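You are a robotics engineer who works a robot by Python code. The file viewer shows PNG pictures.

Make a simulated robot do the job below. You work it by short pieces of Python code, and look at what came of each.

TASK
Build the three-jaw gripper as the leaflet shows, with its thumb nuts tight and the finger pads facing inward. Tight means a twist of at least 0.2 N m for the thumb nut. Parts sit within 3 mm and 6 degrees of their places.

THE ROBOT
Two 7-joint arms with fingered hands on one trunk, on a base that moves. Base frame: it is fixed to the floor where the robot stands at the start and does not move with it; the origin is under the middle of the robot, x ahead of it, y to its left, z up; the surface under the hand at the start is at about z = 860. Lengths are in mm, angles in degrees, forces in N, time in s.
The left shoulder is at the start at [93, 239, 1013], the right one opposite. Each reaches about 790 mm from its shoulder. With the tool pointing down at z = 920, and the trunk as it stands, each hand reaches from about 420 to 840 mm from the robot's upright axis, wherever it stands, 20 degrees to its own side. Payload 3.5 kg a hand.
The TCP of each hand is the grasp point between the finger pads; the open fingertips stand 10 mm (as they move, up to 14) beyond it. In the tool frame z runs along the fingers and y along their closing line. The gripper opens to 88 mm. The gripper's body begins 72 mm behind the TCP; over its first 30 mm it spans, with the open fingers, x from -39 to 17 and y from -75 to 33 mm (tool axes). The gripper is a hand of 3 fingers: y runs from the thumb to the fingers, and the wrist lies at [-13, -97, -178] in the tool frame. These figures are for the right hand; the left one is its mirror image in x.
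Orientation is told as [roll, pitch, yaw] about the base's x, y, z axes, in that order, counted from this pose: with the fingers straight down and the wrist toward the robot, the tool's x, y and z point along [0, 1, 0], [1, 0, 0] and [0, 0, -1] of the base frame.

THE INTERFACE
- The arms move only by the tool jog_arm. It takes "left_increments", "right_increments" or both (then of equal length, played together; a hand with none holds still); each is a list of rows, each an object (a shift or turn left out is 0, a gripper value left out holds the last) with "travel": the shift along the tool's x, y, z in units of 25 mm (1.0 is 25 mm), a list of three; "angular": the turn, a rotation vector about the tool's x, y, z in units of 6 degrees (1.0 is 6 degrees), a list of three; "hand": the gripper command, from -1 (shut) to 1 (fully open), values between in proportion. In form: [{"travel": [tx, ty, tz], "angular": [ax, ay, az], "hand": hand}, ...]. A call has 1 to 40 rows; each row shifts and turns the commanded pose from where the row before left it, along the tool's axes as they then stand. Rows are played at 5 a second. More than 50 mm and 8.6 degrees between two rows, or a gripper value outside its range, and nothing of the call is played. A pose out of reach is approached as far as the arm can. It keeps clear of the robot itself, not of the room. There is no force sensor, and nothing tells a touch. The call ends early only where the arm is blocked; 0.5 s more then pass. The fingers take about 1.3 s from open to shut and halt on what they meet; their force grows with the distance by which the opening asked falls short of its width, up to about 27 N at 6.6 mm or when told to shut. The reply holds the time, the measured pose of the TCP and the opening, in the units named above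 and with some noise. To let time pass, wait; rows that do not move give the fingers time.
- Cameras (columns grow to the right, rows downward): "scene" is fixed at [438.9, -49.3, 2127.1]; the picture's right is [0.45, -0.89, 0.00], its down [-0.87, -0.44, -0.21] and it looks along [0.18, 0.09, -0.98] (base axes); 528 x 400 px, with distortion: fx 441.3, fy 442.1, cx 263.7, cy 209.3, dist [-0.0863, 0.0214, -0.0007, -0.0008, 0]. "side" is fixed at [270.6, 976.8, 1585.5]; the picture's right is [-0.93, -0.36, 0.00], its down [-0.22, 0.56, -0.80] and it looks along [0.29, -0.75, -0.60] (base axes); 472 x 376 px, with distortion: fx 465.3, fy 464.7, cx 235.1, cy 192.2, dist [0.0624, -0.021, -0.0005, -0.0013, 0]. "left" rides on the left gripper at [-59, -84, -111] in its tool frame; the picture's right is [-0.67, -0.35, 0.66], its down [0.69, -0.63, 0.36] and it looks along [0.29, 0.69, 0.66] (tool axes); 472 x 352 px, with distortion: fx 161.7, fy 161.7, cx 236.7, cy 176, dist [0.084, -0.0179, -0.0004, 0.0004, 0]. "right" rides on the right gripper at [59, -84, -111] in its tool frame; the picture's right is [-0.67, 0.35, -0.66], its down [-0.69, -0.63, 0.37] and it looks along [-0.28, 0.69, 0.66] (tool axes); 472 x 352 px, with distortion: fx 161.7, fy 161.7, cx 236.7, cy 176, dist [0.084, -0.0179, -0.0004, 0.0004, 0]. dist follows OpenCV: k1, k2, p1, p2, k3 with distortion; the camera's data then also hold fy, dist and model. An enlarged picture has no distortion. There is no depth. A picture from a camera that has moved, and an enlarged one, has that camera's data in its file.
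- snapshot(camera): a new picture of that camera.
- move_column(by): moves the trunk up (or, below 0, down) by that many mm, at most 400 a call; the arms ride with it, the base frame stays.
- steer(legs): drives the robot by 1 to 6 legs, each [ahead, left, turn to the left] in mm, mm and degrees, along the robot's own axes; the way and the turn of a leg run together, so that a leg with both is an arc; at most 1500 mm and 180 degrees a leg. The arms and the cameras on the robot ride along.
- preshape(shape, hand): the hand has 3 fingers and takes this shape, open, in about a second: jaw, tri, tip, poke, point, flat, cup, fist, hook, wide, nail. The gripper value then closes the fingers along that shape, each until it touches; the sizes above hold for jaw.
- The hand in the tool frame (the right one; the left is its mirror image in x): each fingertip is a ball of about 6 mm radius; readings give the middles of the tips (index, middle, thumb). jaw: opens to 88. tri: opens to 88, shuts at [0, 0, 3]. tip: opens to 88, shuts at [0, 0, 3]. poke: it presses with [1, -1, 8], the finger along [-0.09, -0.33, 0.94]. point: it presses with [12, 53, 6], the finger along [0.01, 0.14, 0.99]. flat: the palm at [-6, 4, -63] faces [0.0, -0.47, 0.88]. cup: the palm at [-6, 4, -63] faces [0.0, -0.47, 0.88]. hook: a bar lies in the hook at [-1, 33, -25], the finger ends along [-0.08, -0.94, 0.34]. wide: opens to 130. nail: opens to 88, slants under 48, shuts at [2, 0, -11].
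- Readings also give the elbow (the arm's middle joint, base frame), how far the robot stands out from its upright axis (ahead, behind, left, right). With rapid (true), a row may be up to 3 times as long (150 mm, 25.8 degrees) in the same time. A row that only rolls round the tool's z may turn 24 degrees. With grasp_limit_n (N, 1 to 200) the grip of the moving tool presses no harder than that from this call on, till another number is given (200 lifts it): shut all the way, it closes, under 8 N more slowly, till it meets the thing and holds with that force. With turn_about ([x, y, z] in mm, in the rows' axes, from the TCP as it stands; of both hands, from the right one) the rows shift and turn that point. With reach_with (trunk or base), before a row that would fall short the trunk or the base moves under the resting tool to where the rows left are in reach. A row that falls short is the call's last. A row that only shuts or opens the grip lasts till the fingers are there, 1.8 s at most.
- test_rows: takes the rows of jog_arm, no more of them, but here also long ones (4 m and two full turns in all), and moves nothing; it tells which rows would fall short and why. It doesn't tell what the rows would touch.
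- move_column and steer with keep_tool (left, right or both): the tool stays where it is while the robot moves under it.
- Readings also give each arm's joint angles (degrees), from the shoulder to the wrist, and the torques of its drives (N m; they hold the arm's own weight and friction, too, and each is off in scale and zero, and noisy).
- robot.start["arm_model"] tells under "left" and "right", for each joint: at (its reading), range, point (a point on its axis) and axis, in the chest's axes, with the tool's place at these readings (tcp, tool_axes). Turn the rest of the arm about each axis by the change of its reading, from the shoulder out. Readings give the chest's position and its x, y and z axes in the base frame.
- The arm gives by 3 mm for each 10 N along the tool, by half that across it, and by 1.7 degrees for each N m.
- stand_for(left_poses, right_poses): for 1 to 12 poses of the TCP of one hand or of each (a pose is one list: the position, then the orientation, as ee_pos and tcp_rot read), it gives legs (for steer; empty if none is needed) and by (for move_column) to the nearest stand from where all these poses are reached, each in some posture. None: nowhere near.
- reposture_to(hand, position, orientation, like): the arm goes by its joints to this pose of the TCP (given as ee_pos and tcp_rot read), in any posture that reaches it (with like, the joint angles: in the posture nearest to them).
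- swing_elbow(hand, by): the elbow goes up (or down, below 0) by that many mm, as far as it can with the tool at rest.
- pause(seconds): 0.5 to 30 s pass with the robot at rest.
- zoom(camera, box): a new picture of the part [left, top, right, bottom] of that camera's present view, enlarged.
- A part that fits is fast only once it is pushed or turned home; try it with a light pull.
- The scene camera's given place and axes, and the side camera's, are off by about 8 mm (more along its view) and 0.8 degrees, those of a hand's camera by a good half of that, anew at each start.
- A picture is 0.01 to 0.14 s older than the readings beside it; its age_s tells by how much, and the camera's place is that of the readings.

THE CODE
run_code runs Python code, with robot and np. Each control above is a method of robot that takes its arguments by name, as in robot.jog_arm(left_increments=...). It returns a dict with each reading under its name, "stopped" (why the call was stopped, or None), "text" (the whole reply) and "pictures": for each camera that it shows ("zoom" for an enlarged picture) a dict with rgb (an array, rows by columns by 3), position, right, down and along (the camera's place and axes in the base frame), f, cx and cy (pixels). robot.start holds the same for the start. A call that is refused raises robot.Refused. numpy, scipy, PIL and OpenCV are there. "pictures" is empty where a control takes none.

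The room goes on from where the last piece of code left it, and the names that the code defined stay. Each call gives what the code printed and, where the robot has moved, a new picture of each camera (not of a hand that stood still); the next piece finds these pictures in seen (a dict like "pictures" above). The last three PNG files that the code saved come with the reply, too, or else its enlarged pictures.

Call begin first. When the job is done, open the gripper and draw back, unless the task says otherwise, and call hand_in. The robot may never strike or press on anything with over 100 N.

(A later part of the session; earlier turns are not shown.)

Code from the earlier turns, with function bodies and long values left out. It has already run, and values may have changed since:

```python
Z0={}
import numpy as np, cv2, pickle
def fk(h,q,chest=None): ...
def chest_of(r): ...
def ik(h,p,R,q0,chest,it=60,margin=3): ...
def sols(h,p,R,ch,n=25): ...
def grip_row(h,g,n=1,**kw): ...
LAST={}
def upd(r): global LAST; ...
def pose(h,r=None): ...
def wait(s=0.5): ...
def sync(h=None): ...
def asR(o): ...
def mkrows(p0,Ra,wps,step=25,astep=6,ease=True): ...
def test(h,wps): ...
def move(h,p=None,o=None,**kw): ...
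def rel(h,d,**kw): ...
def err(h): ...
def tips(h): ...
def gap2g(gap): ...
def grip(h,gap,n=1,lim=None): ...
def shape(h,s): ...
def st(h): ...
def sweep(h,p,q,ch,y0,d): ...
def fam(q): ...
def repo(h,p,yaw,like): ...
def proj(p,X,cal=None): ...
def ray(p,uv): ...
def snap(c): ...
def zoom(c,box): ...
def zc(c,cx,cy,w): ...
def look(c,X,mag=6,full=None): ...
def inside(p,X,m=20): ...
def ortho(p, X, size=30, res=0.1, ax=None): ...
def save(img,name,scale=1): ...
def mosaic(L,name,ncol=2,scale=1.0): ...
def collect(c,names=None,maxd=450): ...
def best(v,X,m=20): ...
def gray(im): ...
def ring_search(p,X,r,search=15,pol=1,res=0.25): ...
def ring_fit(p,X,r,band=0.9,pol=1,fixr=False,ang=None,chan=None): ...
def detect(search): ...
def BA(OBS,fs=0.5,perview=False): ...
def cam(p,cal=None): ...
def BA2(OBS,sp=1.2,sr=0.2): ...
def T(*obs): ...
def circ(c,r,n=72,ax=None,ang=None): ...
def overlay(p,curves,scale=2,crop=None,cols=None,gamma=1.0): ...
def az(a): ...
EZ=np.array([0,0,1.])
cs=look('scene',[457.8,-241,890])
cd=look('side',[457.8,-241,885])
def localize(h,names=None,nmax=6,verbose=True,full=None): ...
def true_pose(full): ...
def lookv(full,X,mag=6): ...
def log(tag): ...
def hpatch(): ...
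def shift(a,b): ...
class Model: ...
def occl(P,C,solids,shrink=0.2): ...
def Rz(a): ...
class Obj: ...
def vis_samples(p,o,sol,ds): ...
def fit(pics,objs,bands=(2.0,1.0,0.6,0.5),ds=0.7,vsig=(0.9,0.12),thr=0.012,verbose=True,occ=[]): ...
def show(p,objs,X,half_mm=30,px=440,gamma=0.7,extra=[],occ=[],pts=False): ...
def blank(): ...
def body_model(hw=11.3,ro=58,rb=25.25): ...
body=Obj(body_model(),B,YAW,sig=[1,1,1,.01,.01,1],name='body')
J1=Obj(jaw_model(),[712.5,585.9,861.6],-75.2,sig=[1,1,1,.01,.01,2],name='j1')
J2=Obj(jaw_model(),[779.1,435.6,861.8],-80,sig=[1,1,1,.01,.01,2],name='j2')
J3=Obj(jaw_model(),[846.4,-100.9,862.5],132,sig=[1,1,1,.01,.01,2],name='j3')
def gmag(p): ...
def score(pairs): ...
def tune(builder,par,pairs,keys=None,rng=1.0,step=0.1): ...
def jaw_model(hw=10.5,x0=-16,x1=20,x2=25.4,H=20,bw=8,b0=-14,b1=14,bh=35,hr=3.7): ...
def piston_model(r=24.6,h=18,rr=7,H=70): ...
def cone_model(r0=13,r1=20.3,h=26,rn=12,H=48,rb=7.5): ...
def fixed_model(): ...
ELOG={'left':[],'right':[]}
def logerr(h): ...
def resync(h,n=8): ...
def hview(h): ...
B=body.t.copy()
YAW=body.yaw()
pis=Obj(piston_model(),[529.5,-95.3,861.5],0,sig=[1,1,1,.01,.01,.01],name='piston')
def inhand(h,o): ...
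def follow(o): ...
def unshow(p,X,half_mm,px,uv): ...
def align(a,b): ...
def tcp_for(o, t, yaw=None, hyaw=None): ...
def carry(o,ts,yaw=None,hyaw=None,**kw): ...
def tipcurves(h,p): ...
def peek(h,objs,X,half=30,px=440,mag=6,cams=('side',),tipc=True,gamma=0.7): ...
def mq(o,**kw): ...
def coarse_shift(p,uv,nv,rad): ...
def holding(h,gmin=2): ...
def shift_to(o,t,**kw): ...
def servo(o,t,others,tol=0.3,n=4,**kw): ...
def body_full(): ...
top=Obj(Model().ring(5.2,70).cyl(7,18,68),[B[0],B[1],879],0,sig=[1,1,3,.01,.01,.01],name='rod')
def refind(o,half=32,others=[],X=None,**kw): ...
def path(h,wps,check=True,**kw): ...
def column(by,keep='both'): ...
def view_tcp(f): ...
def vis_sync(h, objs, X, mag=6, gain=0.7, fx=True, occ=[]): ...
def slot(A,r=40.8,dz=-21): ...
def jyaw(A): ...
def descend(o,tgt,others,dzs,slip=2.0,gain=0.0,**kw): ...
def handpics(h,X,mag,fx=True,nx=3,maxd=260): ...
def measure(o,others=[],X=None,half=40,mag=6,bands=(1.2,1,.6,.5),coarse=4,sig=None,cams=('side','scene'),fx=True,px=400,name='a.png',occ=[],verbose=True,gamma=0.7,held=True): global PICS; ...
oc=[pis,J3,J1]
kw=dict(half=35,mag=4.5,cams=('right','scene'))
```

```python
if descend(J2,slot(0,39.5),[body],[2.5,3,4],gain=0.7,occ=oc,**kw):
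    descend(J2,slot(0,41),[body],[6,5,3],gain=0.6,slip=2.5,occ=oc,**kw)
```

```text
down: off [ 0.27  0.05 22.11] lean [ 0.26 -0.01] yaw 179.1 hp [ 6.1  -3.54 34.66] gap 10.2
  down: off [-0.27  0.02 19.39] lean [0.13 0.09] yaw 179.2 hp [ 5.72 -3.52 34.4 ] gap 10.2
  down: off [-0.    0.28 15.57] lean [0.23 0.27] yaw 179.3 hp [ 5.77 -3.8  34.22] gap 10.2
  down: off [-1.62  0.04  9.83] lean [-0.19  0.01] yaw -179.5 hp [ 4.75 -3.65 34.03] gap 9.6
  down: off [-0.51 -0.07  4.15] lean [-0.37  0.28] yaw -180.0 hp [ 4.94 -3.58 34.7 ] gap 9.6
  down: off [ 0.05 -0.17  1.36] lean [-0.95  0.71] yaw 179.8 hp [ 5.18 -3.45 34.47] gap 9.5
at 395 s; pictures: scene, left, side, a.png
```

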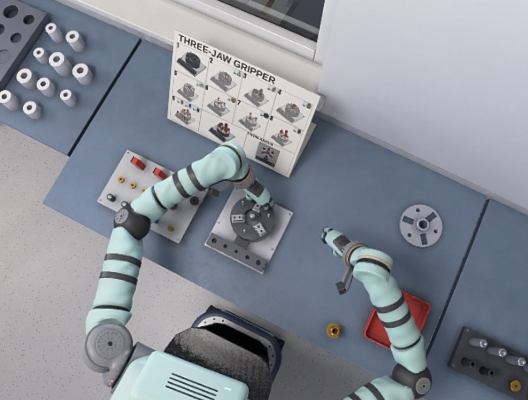

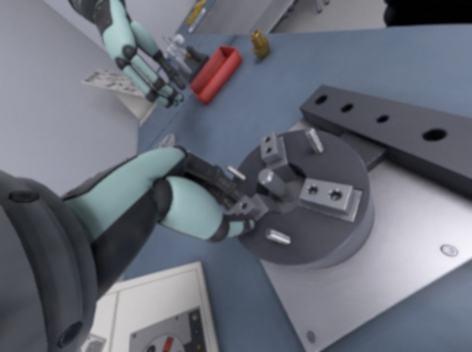

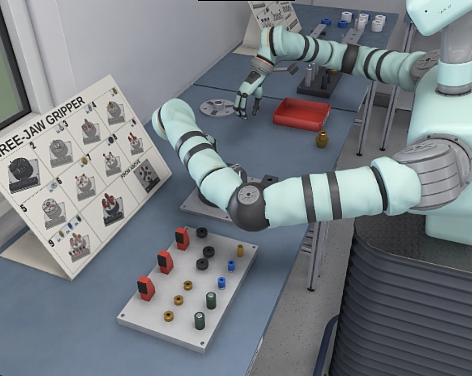

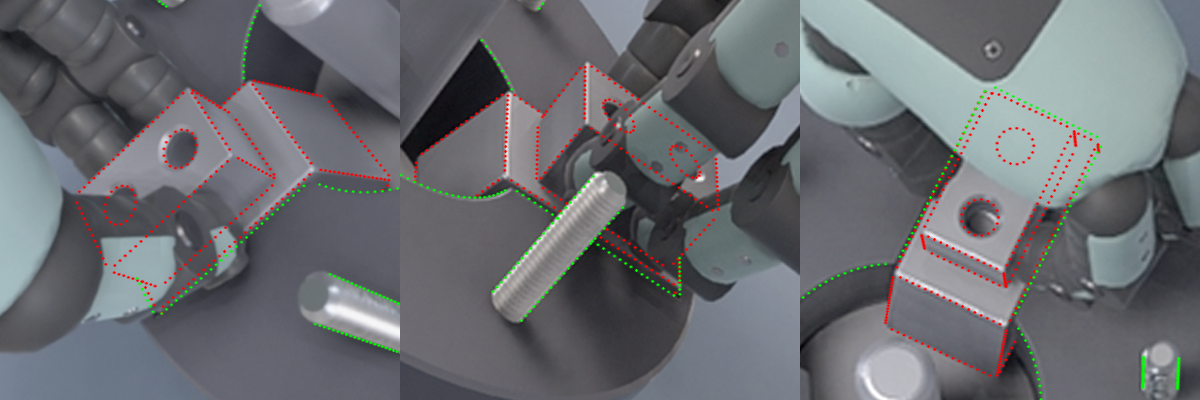

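```python
rel('left',[0,0,-1.5]); grip('left',22); wait(0.5); rel('left',[0,0,65],step=10); logerr('left')
path('left',[([620,280,1030],-50),([400,560,1040],-20)]); logerr('left')
bs=look('scene',B,5); bd=look('side',B,5)
J2.t=slot(0,41); J2.R=Rz(jyaw(0))
for j in(J1,J2,J3): j.sig=[1,1,1,1,1,1]
fit([bs,bd],[J1,J2,J3,body],occ=[pis],bands=(1,.6,.5))
for j in(J1,J2,J3): j.sig=None; print(j.name,np.linalg.norm((j.t-B)[:2]),j.t[2]-B[2])
move('right',[640,-150,1060],40)
cone=Obj(cone_model(),[457.8,-241.1,861.4],0,sig=[1,1,1,.01,.01,.01],name='cone'); cone.zc=24
cp=dict(r0=13,r1=20.3,h=26,rn=12,H=48,rb=7.5)
c1=look('scene',cone.t+24*EZ); c2=look('side',cone.t+24*EZ)
for it in range(2):
    fit([c1,c2,cs,cd],[cone],bands=(1,.6,.5),verbose=it==1); cp=tune(cone_model,cp,[(p,cone) for p in(cs,cd,c2)],rng=0.8,step=0.05)
print(cp)
def cover_model(r=62,h=6,rh=5,hw=9,s0=26,s1=57,rb=17.5,ri=12.8,H=25):
    m=Model(); m.cyl(r,0,h).ring(r,h-0.3).ring(r,0.3).cyl(rb,h,H).ring(rb,H-1).ring(ri,H-0.5)
    for a in(0,120,240):
        R=Rz(a); m.loop([R@[s0,hw,h],R@[s1,hw,h],R@[s1,-hw,h],R@[s0,-hw,h]]); m.ring(rh,h,(46*az(a+60))[:2])
    return m
cov=Obj(cover_model(),[840.4,-356,863],np.degrees(np.arctan2(25.8,37.9))-60,sig=[1,1,1,.01,.01,2],name='cover'); cov.zc=8
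vp=dict(r=62,h=6,rh=5,hw=9,s0=26,s1=57,rb=17.5,ri=12.8,H=25)
v1,v2=Z0['cov_sc'],Z0['cov_sd']
for it in range(3):
    fit([v1,v2],[cov],bands=(1.5,1,.6,.5),verbose=it==2); vp=tune(cover_model,vp,[(p,cov) for p in(v1,v2)],rng=1.5 if it<2 else 0.5,step=0.1)
print(vp)
mosaic([show(bs,[J1,J2,J3],B,68,450,occ=[body,pis]),show(c1,[cone],cone.t+24*EZ,35,450),show(v1,[cov],cov.t+8*EZ,68,450),show(bd,[J1,J2,J3],B,68,450,occ=[body,pis]),show(c2,[cone],cone.t+24*EZ,35,450),show(v2,[cov],cov.t+8*EZ,68,450)],'a.png',3)
```

```text
j1 [('scene', '388/534'), ('side', '293/379')]
   j2 [('scene', '347/517'), ('side', '325/392')]
   j3 [('scene', '421/539'), ('side', '302/417')]
   body [('scene', '407/738'), ('side', '380/582')]
   j1 t=[617.92  59.34 902.14] yaw=58.86 lean=[0.47 0.96] sd [0.07 0.09 0.05 0.18 0.14 0.13]
   j2 t=[680.84  94.36 902.16] yaw=178.67 lean=[-0.63  0.69] sd [0.06 0.08 0.05 0.16 0.12 0.15]
   j3 t=[619.56 131.62 902.14] yaw=-60.89 lean=[0.11 0.07] sd [0.06 0.07 0.06 0.14 0.13 0.11]
j1 41.798613244349575 -21.110299284925077
j2 41.22315682810891 -21.087121935032656
j3 41.69758914344095 -21.111001310878237
   cone [('scene', '222/350'), ('side', '289/400'), ('scene', '275/350'), ('side', '293/400')]
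   cone t=[ 457.54 -240.67  861.44] yaw=0.00 lean=[-0.    0.01] sd [0.02 0.03 0.04 0.01 0.01 0.01]
{'r0': 12.1, 'r1': 20.3, 'h': 25.85, 'rn': 11.9, 'H': 47.9, 'rb': 5.9}
   cover [('scene', '1228/1580'), ('side', '1117/1498')]
   cover t=[ 840.03 -355.92  863.87] yaw=-26.91 lean=[-0.01  0.02] sd [0.02 0.02 0.02 0.01 0.01 0.03]
{'r': 63.0, 'h': 5.9, 'rh': 5.6, 'hw': 8.9, 's0': 24.1, 's1': 56.9, 'rb': 17.8, 'ri': 9.3, 'H': 23.5}
at 407 s; pictures: scene, right, left, side, a.png
```

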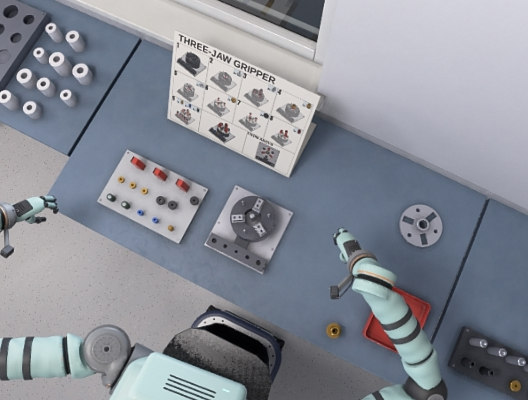

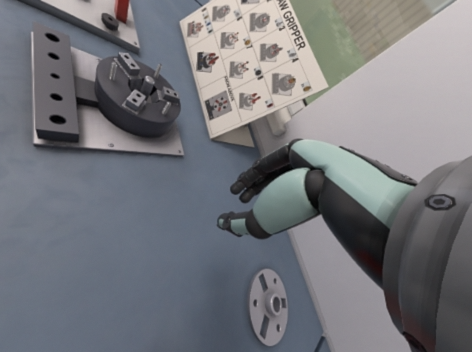

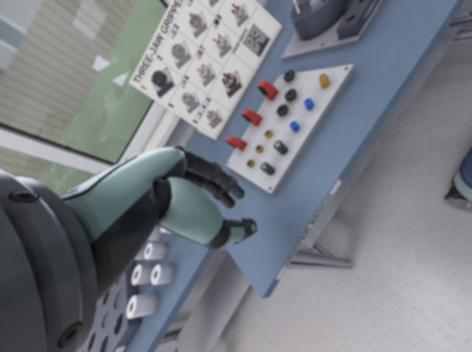

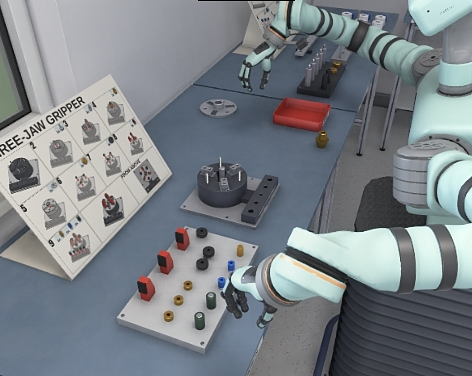

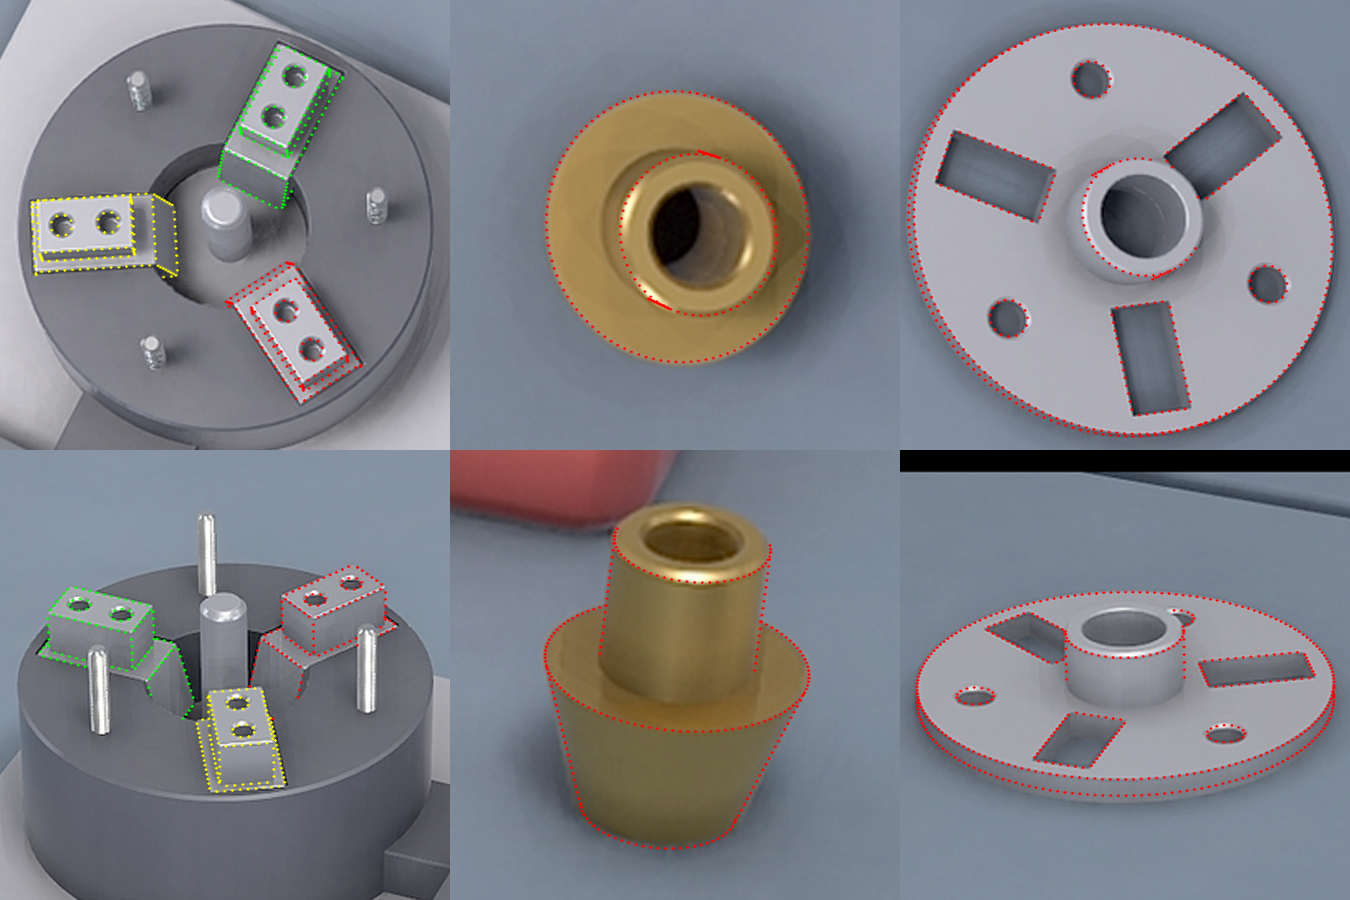

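```python
def cone_model(r0=12.1,r1=20.3,h=25.9,rn=11.9,H=47.9,rb=7.6):
    m=Model(); m.cyl(r0,0,h,r1).cyl(rn,h,H-1).ring(r0,0).ring(r1,h).ring(rn,H-1).ring(rb,H-0.9); return m
cone.m=cone_model()
grip('right',42)
for y in [30,45,60]:
    R=asR(y); G=cone.t+(47.9-4)*EZ-R@np.array([-1.5,0.7,0])
    print(y,test('right',[(G+90*EZ,y),(G,y),(G+100*EZ,y),(B+100*EZ,y),(B+20*EZ,y)]).split('\n')[0])
y=45; R=asR(y); G=cone.t+(47.9-4)*EZ-R@np.array([-1.5,0.7,0])
path('right',[(G+90*EZ,y),(G+22*EZ,y)]); logerr('right')
X=cone.w([0,0,32]); a=vis_sync('right',[cone],X,gain=0.5)
move('right',G,y,step=8); logerr('right')
mosaic([show(a,[cone],X,35,400)]+peek('right',[cone],X,40,400),'a.png',3); st('right')
```

```text
30 right hand would fall short: row 4, 5, 6, 7, 8, 12, 13, 14, 15, 16, 17 (row 4: joint 4 at its end (1 is at the shoulder); short by 7.0 mm and 0.0 degrees; another posture of the arm reaches the last pose; with reach_with the robot looks for a place from which the rows are in reach)
45 right hand would fall short: row 12, 13, 14, 15, 16, 17 (row 12: joint 2 at its end (1 is at the shoulder); short by 29.0 mm and 0.0 degrees; another posture of the arm reaches the last pose; with reach_with the robot looks for a place from which the rows are in reach)
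60 every row is in reach
   cone [('right', '311/487')]
   fixed []
   view d [ 1.85 -0.35 -0.26  0.12 -0.23  0.  ]
   true-cmd [-0.41 -0.37 -0.56] reading-cmd [-1.99  0.71 -0.04  0.   -0.    0.2 ]
right pos [ 454.  -241.4  905.6] rpy [ 0.   0.1 45.2] err [-1.99 -1.29  0.26 -0.07  0.07  0.2 ] gap 37.7 tips [[4.4, 27.2, 4.4], [-8.7, 26.6, 2.1], [0.7, -27.4, 2.7]] q [-20, 118, 13, 143, 78, -26, 34]
at 419 s; pictures: scene, right, side, a.png
```

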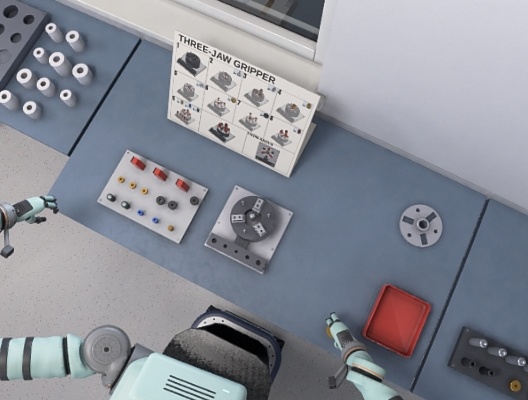

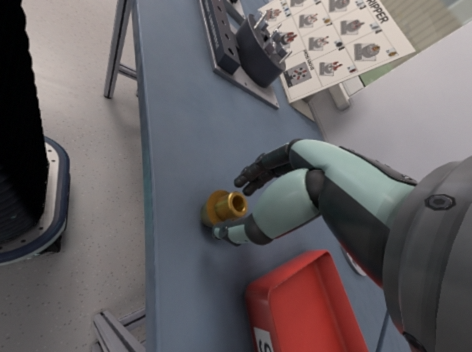

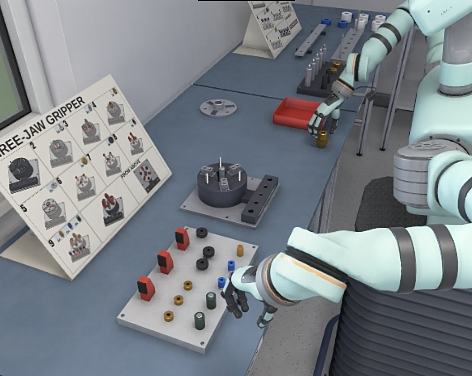

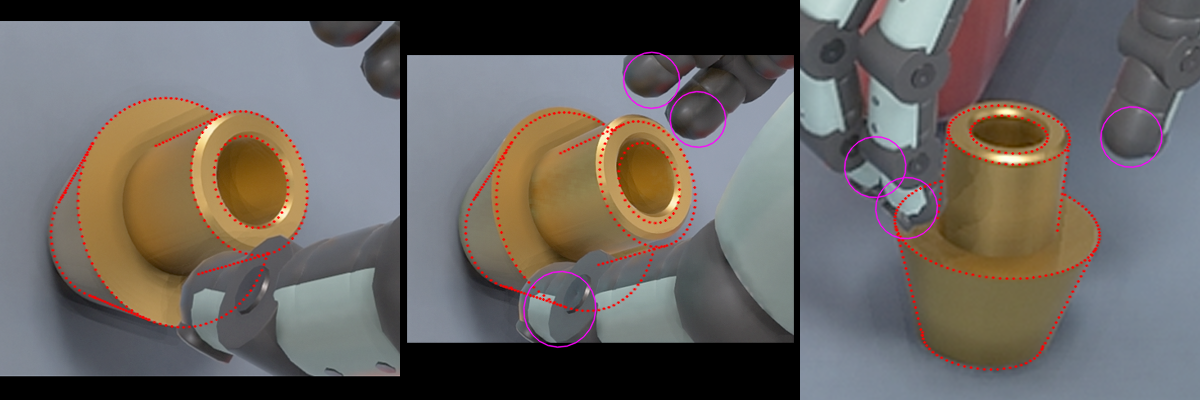

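```python
rel('right',[0,0,60],step=10); move('right',[540,-220,1060],40)
column(90)
repo('right',[540,-220,1060],40,[60,60,-55,115,80,-70,50]); ELOG['right']=[]
for y in [30,45,60]:
    R=asR(y); G=cone.t+(47.9-4)*EZ-R@np.array([-1.5,0.7,0])
    print(y,test('right',[(G+90*EZ,y),(G,y),(G+100*EZ,y),(B+100*EZ,y),(B+20*EZ,y)]).split('\n')[0])
```

```text
chest [106.1, 0.3, 1210.1] err [ 0.6   0.5  -3.2  -0.06  0.13  0.3 ] [ 0.4   1.1  -0.8   0.08  0.06  0.3 ]
ik [ 57.  84. -46. 126. 100. -66.  37.] 0.05384449600864516
right pos [ 540.5 -219.4 1059.9] rpy [ 0.1  0.2 40. ] err [ 0.5   0.6  -0.1  -0.05  0.22 -0.  ] gap 37.7 tips [[4.4, 27.2, 4.4], [-8.7, 26.6, 2.1], [0.7, -27.4, 2.7]] q [58, 85, -48, 126, 100, -64, 37]
30 every row is in reach
45 every row is in reach
60 every row is in reach
at 429 s; pictures: scene, right, side
```

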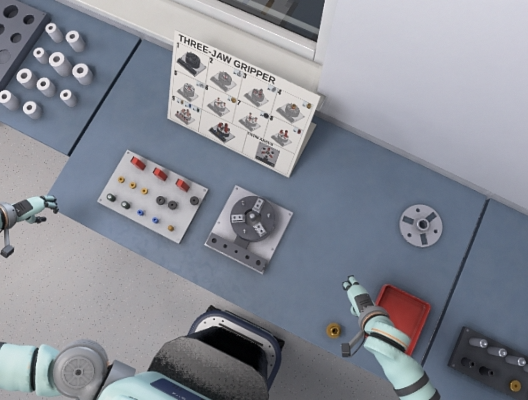

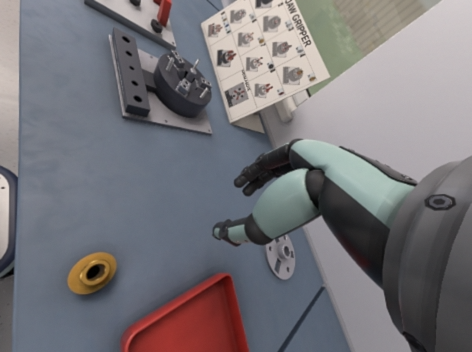

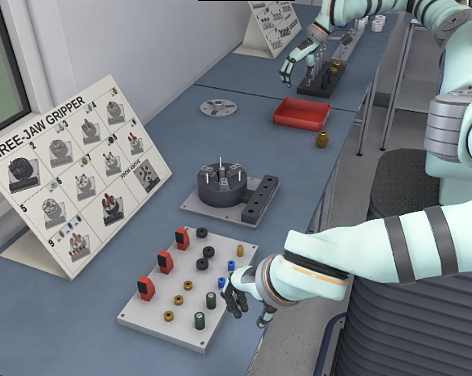

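```python
y=35; R=asR(y); G=cone.t+(47.9-4)*EZ-R@np.array([-1.5,0.7,0])
path('right',[(G+90*EZ,y),(G+12*EZ,y)]); logerr('right')
X=cone.w([0,0,32]); a=vis_sync('right',[cone],X,gain=0.7)
move('right',G,y,step=6); logerr('right')
grip('right',0,lim=6); wait(0.7); st('right'); inhand('right',cone)
rel('right',[0,0,7],step=3); follow(cone); cone.sig=[2,2,2,3,3,.01]
kw=dict(half=38,mag=5,cams=('side',))
measure(cone,fx=False,name='b.png',**kw); print(cone.hp); holding('right',12)
assert abs(cone.t[2]-868)<3
wait(2); mq(cone,fx=False,name='b.png',**kw)
rel('right',[15,0,10],step=8); follow(cone)
carry(cone,[[600,-60,890],[600,-60,965]],step=15); holding('right',12)
carry(cone,[[B[0],B[1],965]],step=15); holding('right',12)
top.sig=None; top.m=Model().ring(5.2,70).cyl(7,18,68)
carry(cone,[[top.t[0],top.t[1],956]],step=6)
oc=[J1,J2,J3]
measure(cone,[body,top],X=cone.w([0,0,15]),occ=oc,**kw); print(cone.hp,cone.t-top.t); st('right')
```

```text
cone [('right', '301/488')]
   fixed []
   view d [ 0.57 -0.52  0.04  0.09 -0.25 -0.  ]
   true-cmd [-0.94  0.78 -0.36] reading-cmd [-1.51  1.05  0.56  0.    0.   -0.1 ]
right pos [ 456.3 -239.6  905.1] rpy [ 0.  -0.1 34.9] err [ 0.19  0.25 -0.24  0.06 -0.08 -0.1 ] gap 17.9 tips [[5.1, 13.5, 4.1], [-8.6, 14.5, 3.1], [0.3, -17.4, 1.8]] q [29, 85, -53, 137, 54, -48, 53]
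   cone [('right', '342/491'), ('side', '281/510')]
   cone t=[ 456.66 -241.53  868.85] yaw=-0.02 lean=[2.19 0.99] sd [0.12 0.66 0.38 0.15 0.13 0.01]
   view d [ 1.59 -0.25  0.38  0.06 -0.1  -0.  ]
[-1.7  -0.52 43.5 ]
t 440.2 hp [-1.76 -0.55 43.63] lean [2.15 1.05] z 868.7 gap 17.8 [[4.5, 13.2, 2.5], [-8.6, 14.5, 3.1], [0.3, -17.4, 1.8]]
   cone [('right', '341/491'), ('side', '336/510')]
   body [('right', '201/239'), ('side', '357/487')]
   rod [('right', '107/111'), ('side', '117/117')]
   fixed [('side', '29/32'), ('right', '65/84'), ('right', '52/81'), ('right', '100/115')]
   cone t=[637.81  94.61 954.66] yaw=0.04 lean=[ 1.9  -2.61] sd [0.07 0.09 0.07 0.12 0.11 0.01]
   view d [-0.11 -0.07  0.79  0.09  0.17  0.1 ]
[-0.47 -2.5  44.88] [-2.28 -0.04 75.29]
right pos [ 637.6   94.2 1000.3] rpy [-0.3 -2.4 35. ] err [-0.3  -1.41  0.7   0.08  0.01 -0.  ] gap 17.7 tips [[4.4, 13.0, 3.5], [-8.6, 14.5, 3.1], [-0.7, -16.8, 1.5]] q [77, 21, -61, 85, 70, -80, 66]
at 452 s; pictures: scene, right, side, b.png, a.png
```

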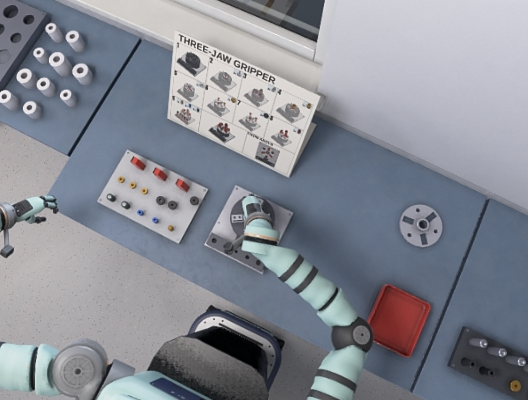

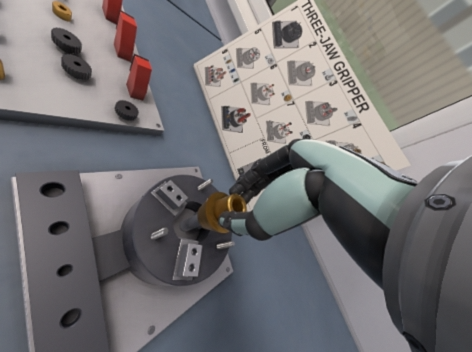

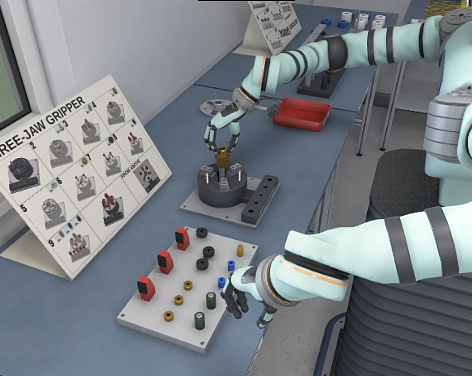

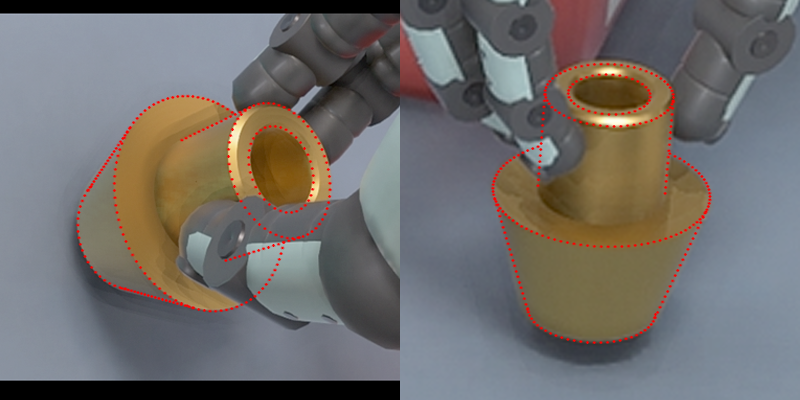

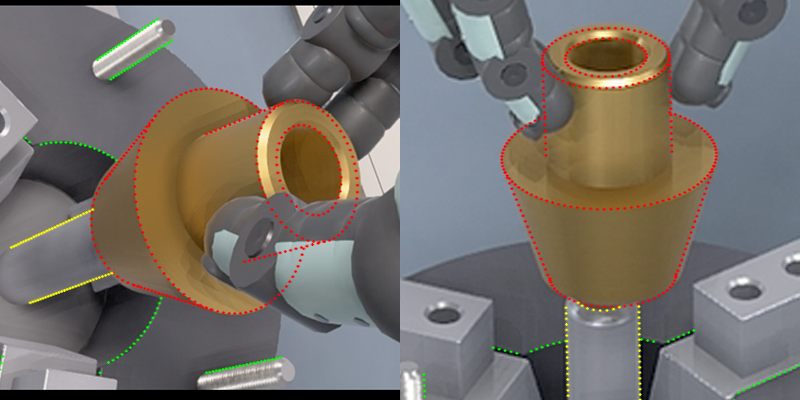

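```python
cone.zc=15
T0=np.array([top.t[0],top.t[1],879.4+17.9])
carry(cone,[[T0[0],T0[1],953]],step=5); measure(cone,[body,top],occ=oc,verbose=False,**kw); print(cone,cone.hp)
servo(cone,[T0[0],T0[1],951.5],[body,top],tol=0.5,n=3,occ=oc,**kw)
if descend(cone,T0,[body],[5,6],gain=0.5,slip=2.5,occ=oc,**kw):
    cone.zc=28
    descend(cone,T0,[body],[12,12,10],gain=0.3,slip=3,occ=oc,**kw)
```

```text
cone t=[640.32  95.02 952.99] yaw=0.00 lean=[ 0.35 -0.53] [-0.29 -2.1  44.9 ]
  servo off [ 1.11  0.13 -0.18] lean [-0.86 -1.34] yaw -0.0 gap 15.7
  servo off [-0.44 -0.25 -0.78] lean [-1.1  -0.66] yaw 0.0 gap 15.0
  servo off [-0.16  0.54  0.05] lean [-1.16 -0.73] yaw 0.0 gap 15.0
  down: off [-1.03  0.52 49.29] lean [-0.56 -0.98] yaw 0.0 hp [ 0.56 -2.11 45.71] gap 15.0
  down: off [-0.46  0.01 43.24] lean [ 0.9  -0.08] yaw 0.0 hp [ 0.33 -2.22 45.78] gap 16.9
  down: off [-0.65  0.03 30.94] lean [ 1.09 -0.17] yaw 0.0 hp [ 0.55 -2.48 46.05] gap 16.9
  down: off [-1.54 -0.02 19.5 ] lean [ 1.04 -0.82] yaw 0.0 hp [ 1.11 -3.36 45.41] gap 16.9
  down: off [-0.96  0.14  9.97] lean [ 1.35 -2.08] yaw 0.0 hp [ 1.13 -3.16 44.95] gap 16.4
at 466 s; pictures: scene, right, side, a.png
```

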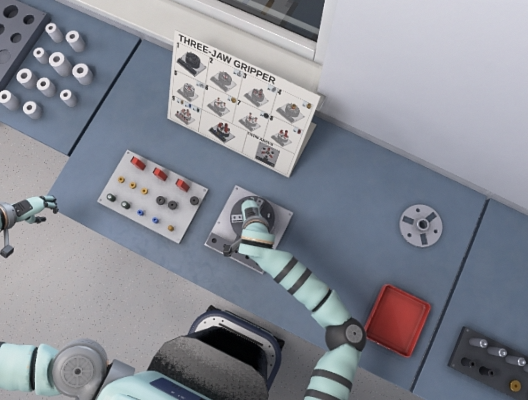

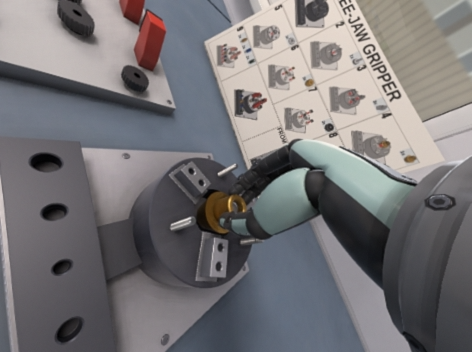

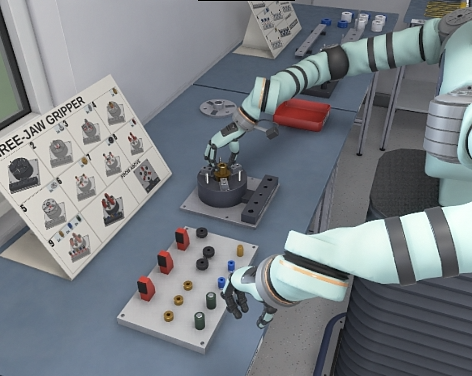

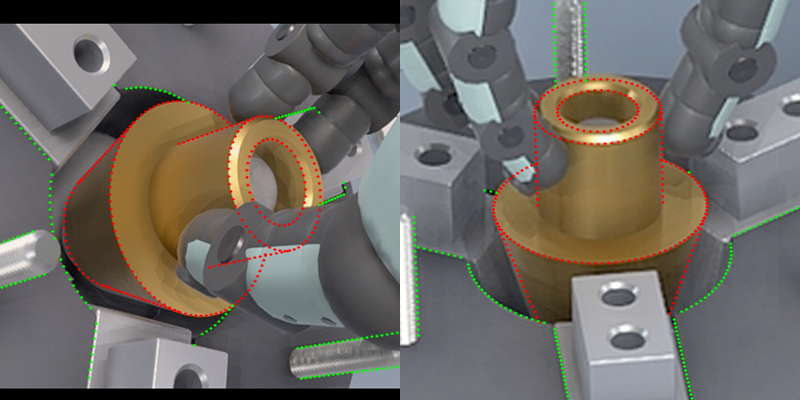

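```python
descend(cone,T0,[body],[6,4.5],gain=0.3,slip=3,occ=oc,**kw)
grip('right',30); wait(0.5); rel('right',[0,0,60],step=10); logerr('right')
move('right',[680,-200,1040],20); logerr('right')
bs=look('scene',B,5); bd=look('side',B,5)
cone.t=T0.copy(); cone.R=np.eye(3); cone.sig=[1,1,2,1,1,.01]
for j in(J1,J2,J3): j.sig=[1,1,1,1,1,1]
fit([bs,bd],[cone,J1,J2,J3,body],occ=[pis],bands=(1,.6,.5),coarse=2)
for j in(J1,J2,J3): j.sig=None; print(j.name,np.linalg.norm((j.t-B)[:2]),j.t[2]-B[2])
print(cone.t-B,cone.t-T0); cone.sig=None
mosaic([show(p,[cone,J1,J2,J3],B,68,520,occ=[body,pis]) for p in(bs,bd)],'a.png',2)
```

```text
down: off [-0.21  0.28  3.52] lean [ 1.4  -1.47] yaw 0.0 hp [ 1.05 -2.71 45.43] gap 16.0
  down: off [-0.2  -0.01 -0.26] lean [ 0.98 -0.95] yaw 0.0 hp [ 0.87 -2.83 44.71] gap 16.1
   cone [('scene', '236/415'), ('side', '270/370')]
   j1 [('scene', '420/517'), ('side', '249/346')]
   j2 [('scene', '270/450'), ('side', '293/354')]
   j3 [('scene', '356/503'), ('side', '295/415')]
   body [('scene', '402/738'), ('side', '368/568')]
   cone t=[640.27  94.5  897.44] yaw=-0.00 lean=[-0.33 -0.14] sd [0.09 0.1  0.06 0.15 0.14 0.01]
   j1 t=[617.95  59.41 902.17] yaw=59.16 lean=[0.39 0.85] sd [0.07 0.09 0.05 0.18 0.14 0.15]
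   j2 t=[680.97  94.24 902.19] yaw=178.76 lean=[-0.55  0.86] sd [0.1  0.1  0.05 0.2  0.18 0.17]
   j3 t=[619.7  131.61 902.11] yaw=-60.61 lean=[-0.11  0.03] sd [0.08 0.1  0.06 0.19 0.15 0.12]
j1 41.72071142915629 -21.082946921584266
j2 41.35820299971212 -21.06404762186162
j3 41.624927846248 -21.1399909441958
[  0.64  -0.56 -25.81] [ 0.17 -0.15  0.14]
at 476 s; pictures: scene, right, side, a.png
```

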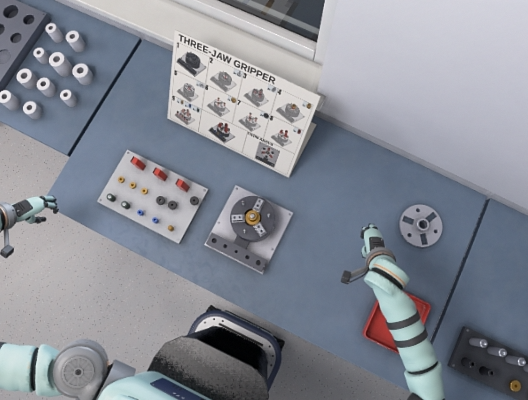

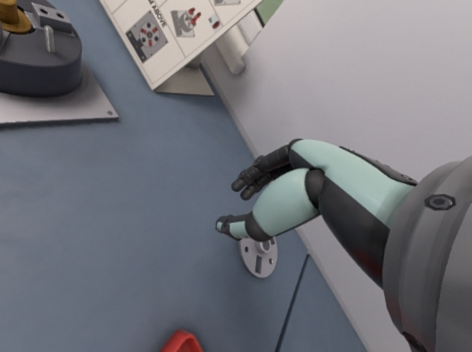

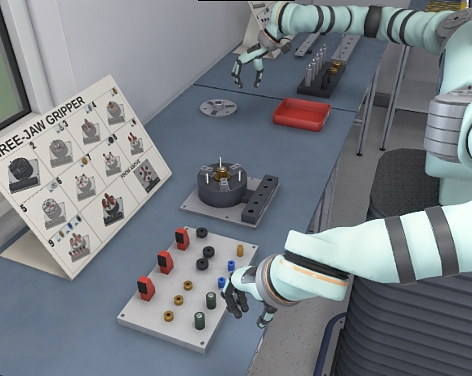

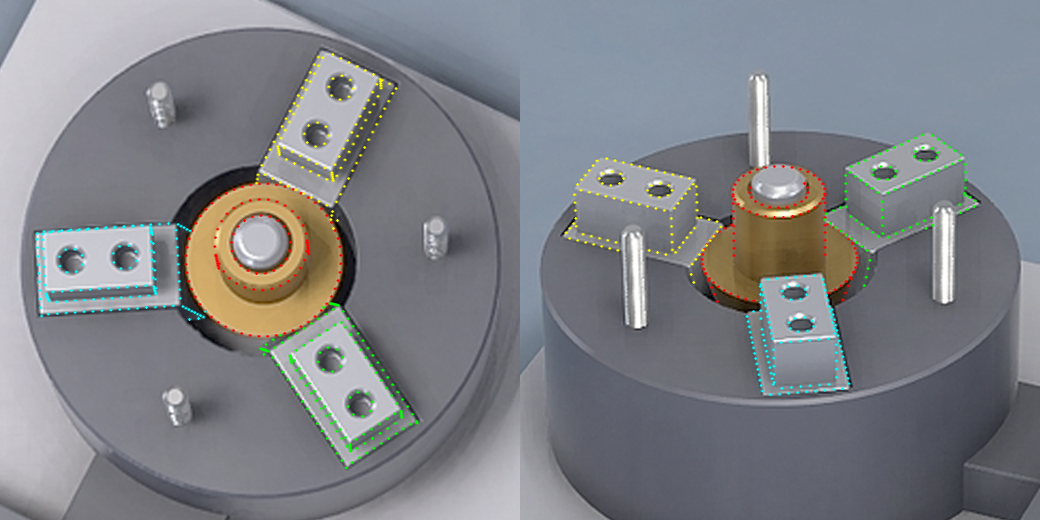

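```python
def cover_model(r=63,h=8,rh=5.6,hw=8.9,s0=24.1,s1=56.9,rb=17.8,ri=12.8,H=26):
    m=Model(); m.cyl(r,0,h).ring(r,h-0.2).ring(r,0.3).cyl(rb,h,H-1).ring(rb,H-1).ring(ri,H-0.9)
    for a in(0,120,240):
        R=Rz(a); m.loop([R@[s0,hw,h],R@[s1,hw,h],R@[s1,-hw,h],R@[s0,-hw,h]]); m.ring(rh,h,(46*az(a+60))[:2])
    return m
vp=dict(r=63,h=8,rh=5.6,hw=8.9,s0=24.1,s1=56.9,rb=17.8,ri=12.8,H=26); cov.m=cover_model(); cov.t[2]=861.8
column(-90)
w1=look('scene',cov.t+8*EZ); w2=look('side',cov.t+8*EZ)
for it in range(2):
    fit([v1,v2,w1],[cov],bands=(1,.6,.5),verbose=it==1); vp=tune(cover_model,vp,[(p,cov) for p in(v1,v2)],keys=['h','ri','H','rb'],rng=0.7,step=0.1)
print(vp)
grip('right',56)
y=4; R=asR(y); G=cov.t+(26-4.5)*EZ-R@np.array([-1.5,0.5,0])
print(test('right',[(G+90*EZ,y),(G,y),(G+110*EZ,y),(B+80*EZ,30),(B+20*EZ,30)]).split('\n')[0])
path('right',[(G+90*EZ,y),(G+20*EZ,y)]); logerr('right')
X=cov.w([0,0,12]); a=vis_sync('right',[cov],X,gain=0.7,mag=3.5)
move('right',G,y,step=6); logerr('right')
mosaic([show(a,[cov],X,60,400)]+peek('right',[cov],X,45,400,mag=4),'a.png',3); st('right')
```

```text
chest [138.3, 0.0, 1118.1] err [-0.5   0.5   0.4  -0.03 -0.09 -0.  ] [-0.2  -1.7  -0.2  -0.22  0.03 -0.1 ]
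   cover [('scene', '1506/1732'), ('side', '1322/1692'), ('scene', '1524/1732')]
   cover t=[ 840.07 -355.96  861.82] yaw=-26.90 lean=[-0.02  0.04] sd [0.01 0.01 0.02 0.01 0.01 0.02]
{'r': 63, 'h': 7.8, 'rh': 5.6, 'hw': 8.9, 's0': 24.1, 's1': 56.9, 'rb': 17.9, 'ri': 12.6, 'H': 26.0}
every row is in reach
   cover [('right', '841/1114')]
   fixed []
   view d [ 0.02  0.44  0.75  0.12 -0.07  0.  ]
   true-cmd [ 0.35 -0.87 -1.18] reading-cmd [ 0.74  0.49 -1.82  0.31 -0.08  0.4 ]
right pos [ 839.8 -352.8  883.6] rpy [ 0.3 -0.1  4.4] err [ 0.34  1.69  0.28  0.31 -0.08  0.4 ] gap 58.2 tips [[4.7, 33.8, 3.6], [-8.8, 33.8, 4.2], [0.5, -34.5, 3.2]] q [74, 47, -43, 43, 84, -64, 20]
at 486 s; pictures: scene, right, side, a.png
```

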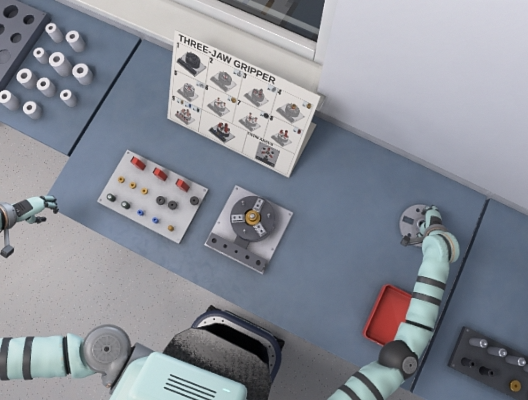

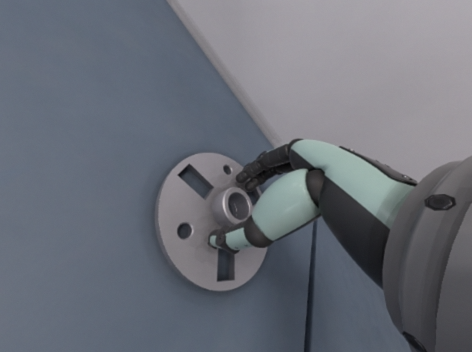

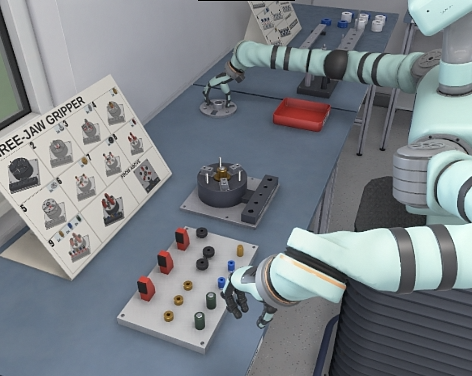

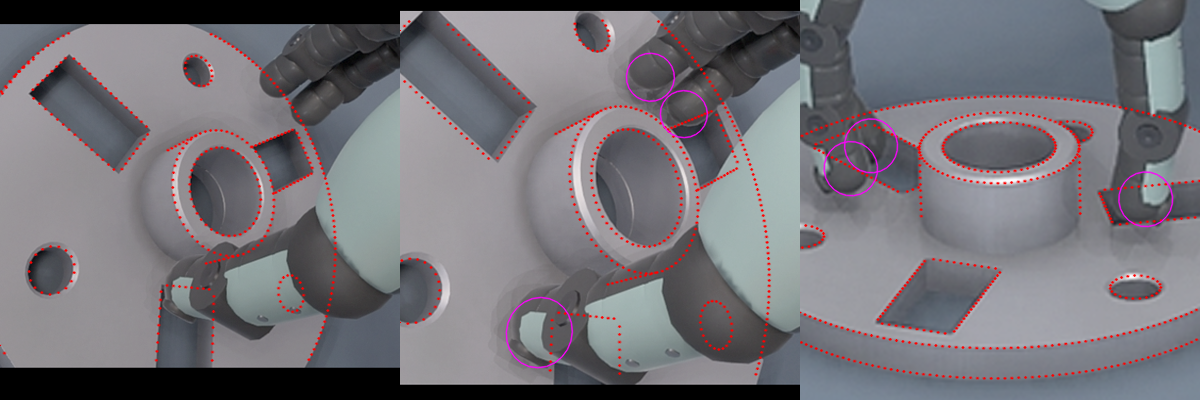

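```python
rel('right',[0.3,-0.7,0])
grip('right',0,lim=9); wait(0.7); st('right'); inhand('right',cov)
rel('right',[0,0,8],step=3); follow(cov); cov.sig=[2,2,2,3,3,3]
kw=dict(half=68,mag=3,cams=('side','scene'),px=480)
measure(cov,fx=False,**kw); print(cov.hp); holding('right',20)
wait(3); mq(cov,fx=False,**kw); print(cov)
```

```text
right pos [ 838.8 -354.6  883.2] rpy [ 0.3 -0.1  4.4] err [-0.96  0.59 -0.12  0.31 -0.08  0.4 ] gap 27.7 tips [[5.8, 19.0, 3.4], [-9.9, 19.5, 3.5], [-0.2, -23.7, 3.2]] q [74, 47, -43, 43, 85, -64, 20]
   cover [('right', '908/1293'), ('side', '1167/1689'), ('scene', '864/1731')]
   cover t=[ 839.07 -356.18  868.7 ] yaw=-27.26 lean=[-0.03 -1.19] sd [0.02 0.02 0.02 0.03 0.03 0.04]
   view d [-1.04  0.09 -0.63 -0.06 -0.01 -0.03]
[-0.93 -0.77 22.62]
t 494.8 hp [-0.75 -0.99 22.45] lean [ 0.01 -1.22] z 868.9 gap 29.8 [[5.4, 18.1, 2.7], [-9.4, 19.8, 2.5], [0.2, -23.8, 1.8]]
cover t=[ 838.83 -356.01  868.87] yaw=-27.17 lean=[ 0.01 -1.22]
at 495 s; pictures: scene, right, side, a.png
```

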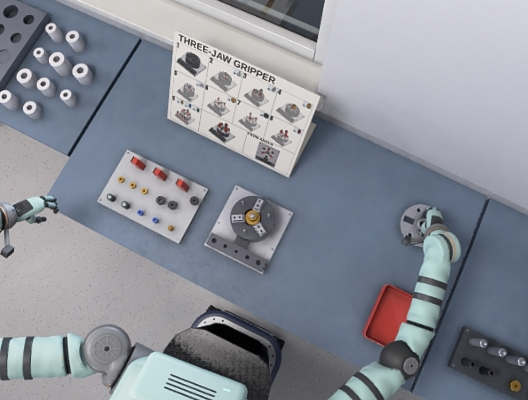

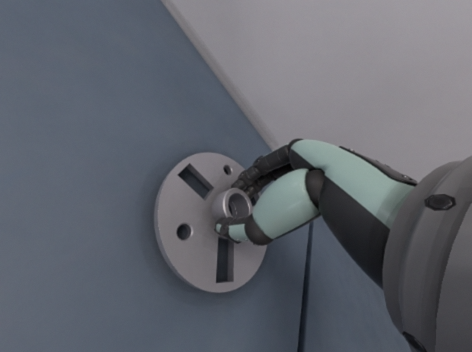

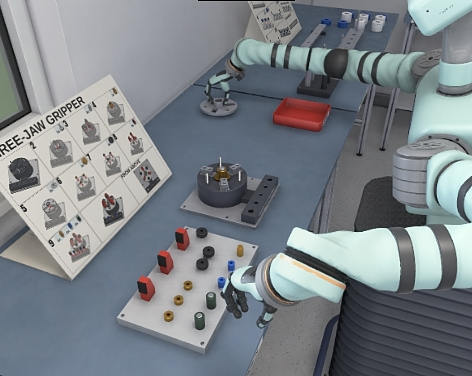

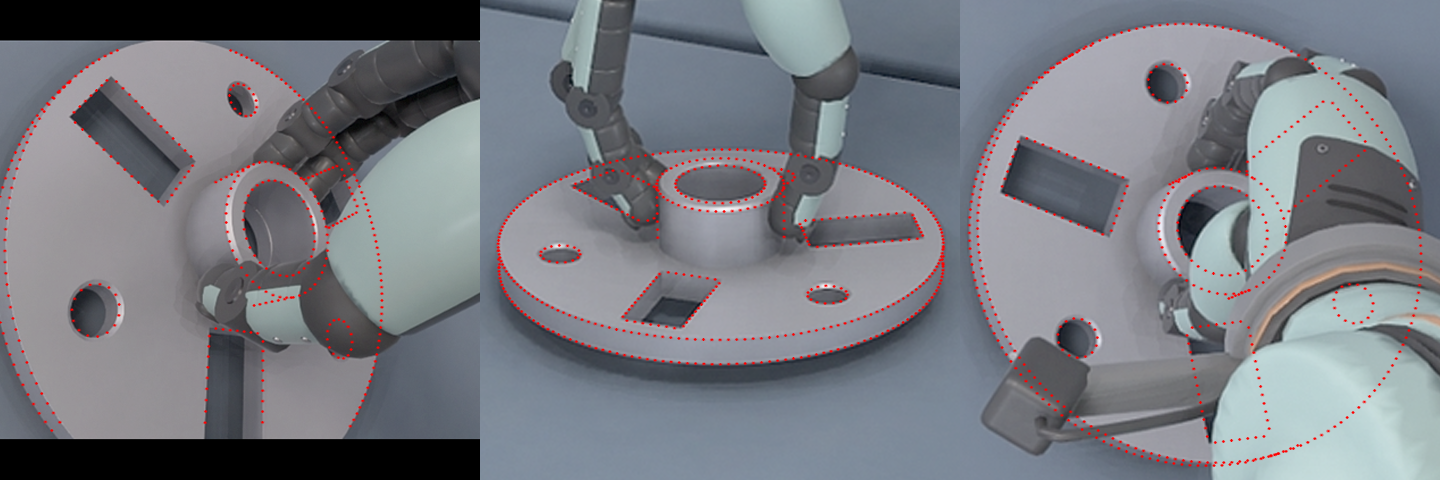

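```python
rel('right',[0,0,15],step=6); follow(cov)
carry(cov,[[760,-170,890],[680,-90,890],[670,-70,965]],yaw=YAW,step=15,astep=3); holding('right',20)
carry(cov,[[B[0],B[1],965]],yaw=YAW,step=12); holding('right',20)
oc=[J1,J2,J3,cone]; kw=dict(half=68,mag=3,cams=('side',),px=480)
measure(cov,[body],occ=oc,**kw); print(cov.hp)
CT=B+[0.3,-0.25,0]
carry(cov,[CT+33*EZ],yaw=YAW,step=4); measure(cov,[body],occ=oc,**kw); print(cov.t-CT); st('right')
```

```text
cover [('right', '889/1285'), ('side', '1278/1710')]
   body [('right', '9/23'), ('side', '297/398')]
   fixed [('side', '30/32'), ('right', '56/82'), ('right', '87/105'), ('right', '60/88')]
   cover t=[638.93  95.05 966.9 ] yaw=-1.59 lean=[ 0.32 -0.87] sd [0.04 0.09 0.06 0.03 0.03 0.04]
   view d [-0.04 -1.4  -0.64  0.08  0.05  0.09]
[-0.45 -1.6  20.54]
   cover [('right', '869/1298'), ('side', '1335/1712')]
   body [('right', '13/14'), ('side', '222/279')]
   fixed [('side', '32/32'), ('right', '54/73'), ('right', '80/96'), ('right', '61/88')]
   cover t=[639.13  94.43 956.4 ] yaw=-0.76 lean=[ 0.2  -0.11] sd [0.04 0.08 0.06 0.03 0.03 0.04]
   view d [-0.59  0.81  0.11 -0.01 -0.04  0.11]
[-0.79 -0.39 33.15]
right pos [639.8  95.9 978.7] rpy [-1.9  0.1 31.3] err [-0.94 -0.82  1.95  0.27  0.    0.2 ] gap 28.7 tips [[5.4, 18.1, 2.7], [-9.2, 18.6, 3.1], [0.0, -23.5, 1.7]] q [92, 24, -61, 91, 83, -95, 80]
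at 510 s; pictures: scene, right, side, a.png
```

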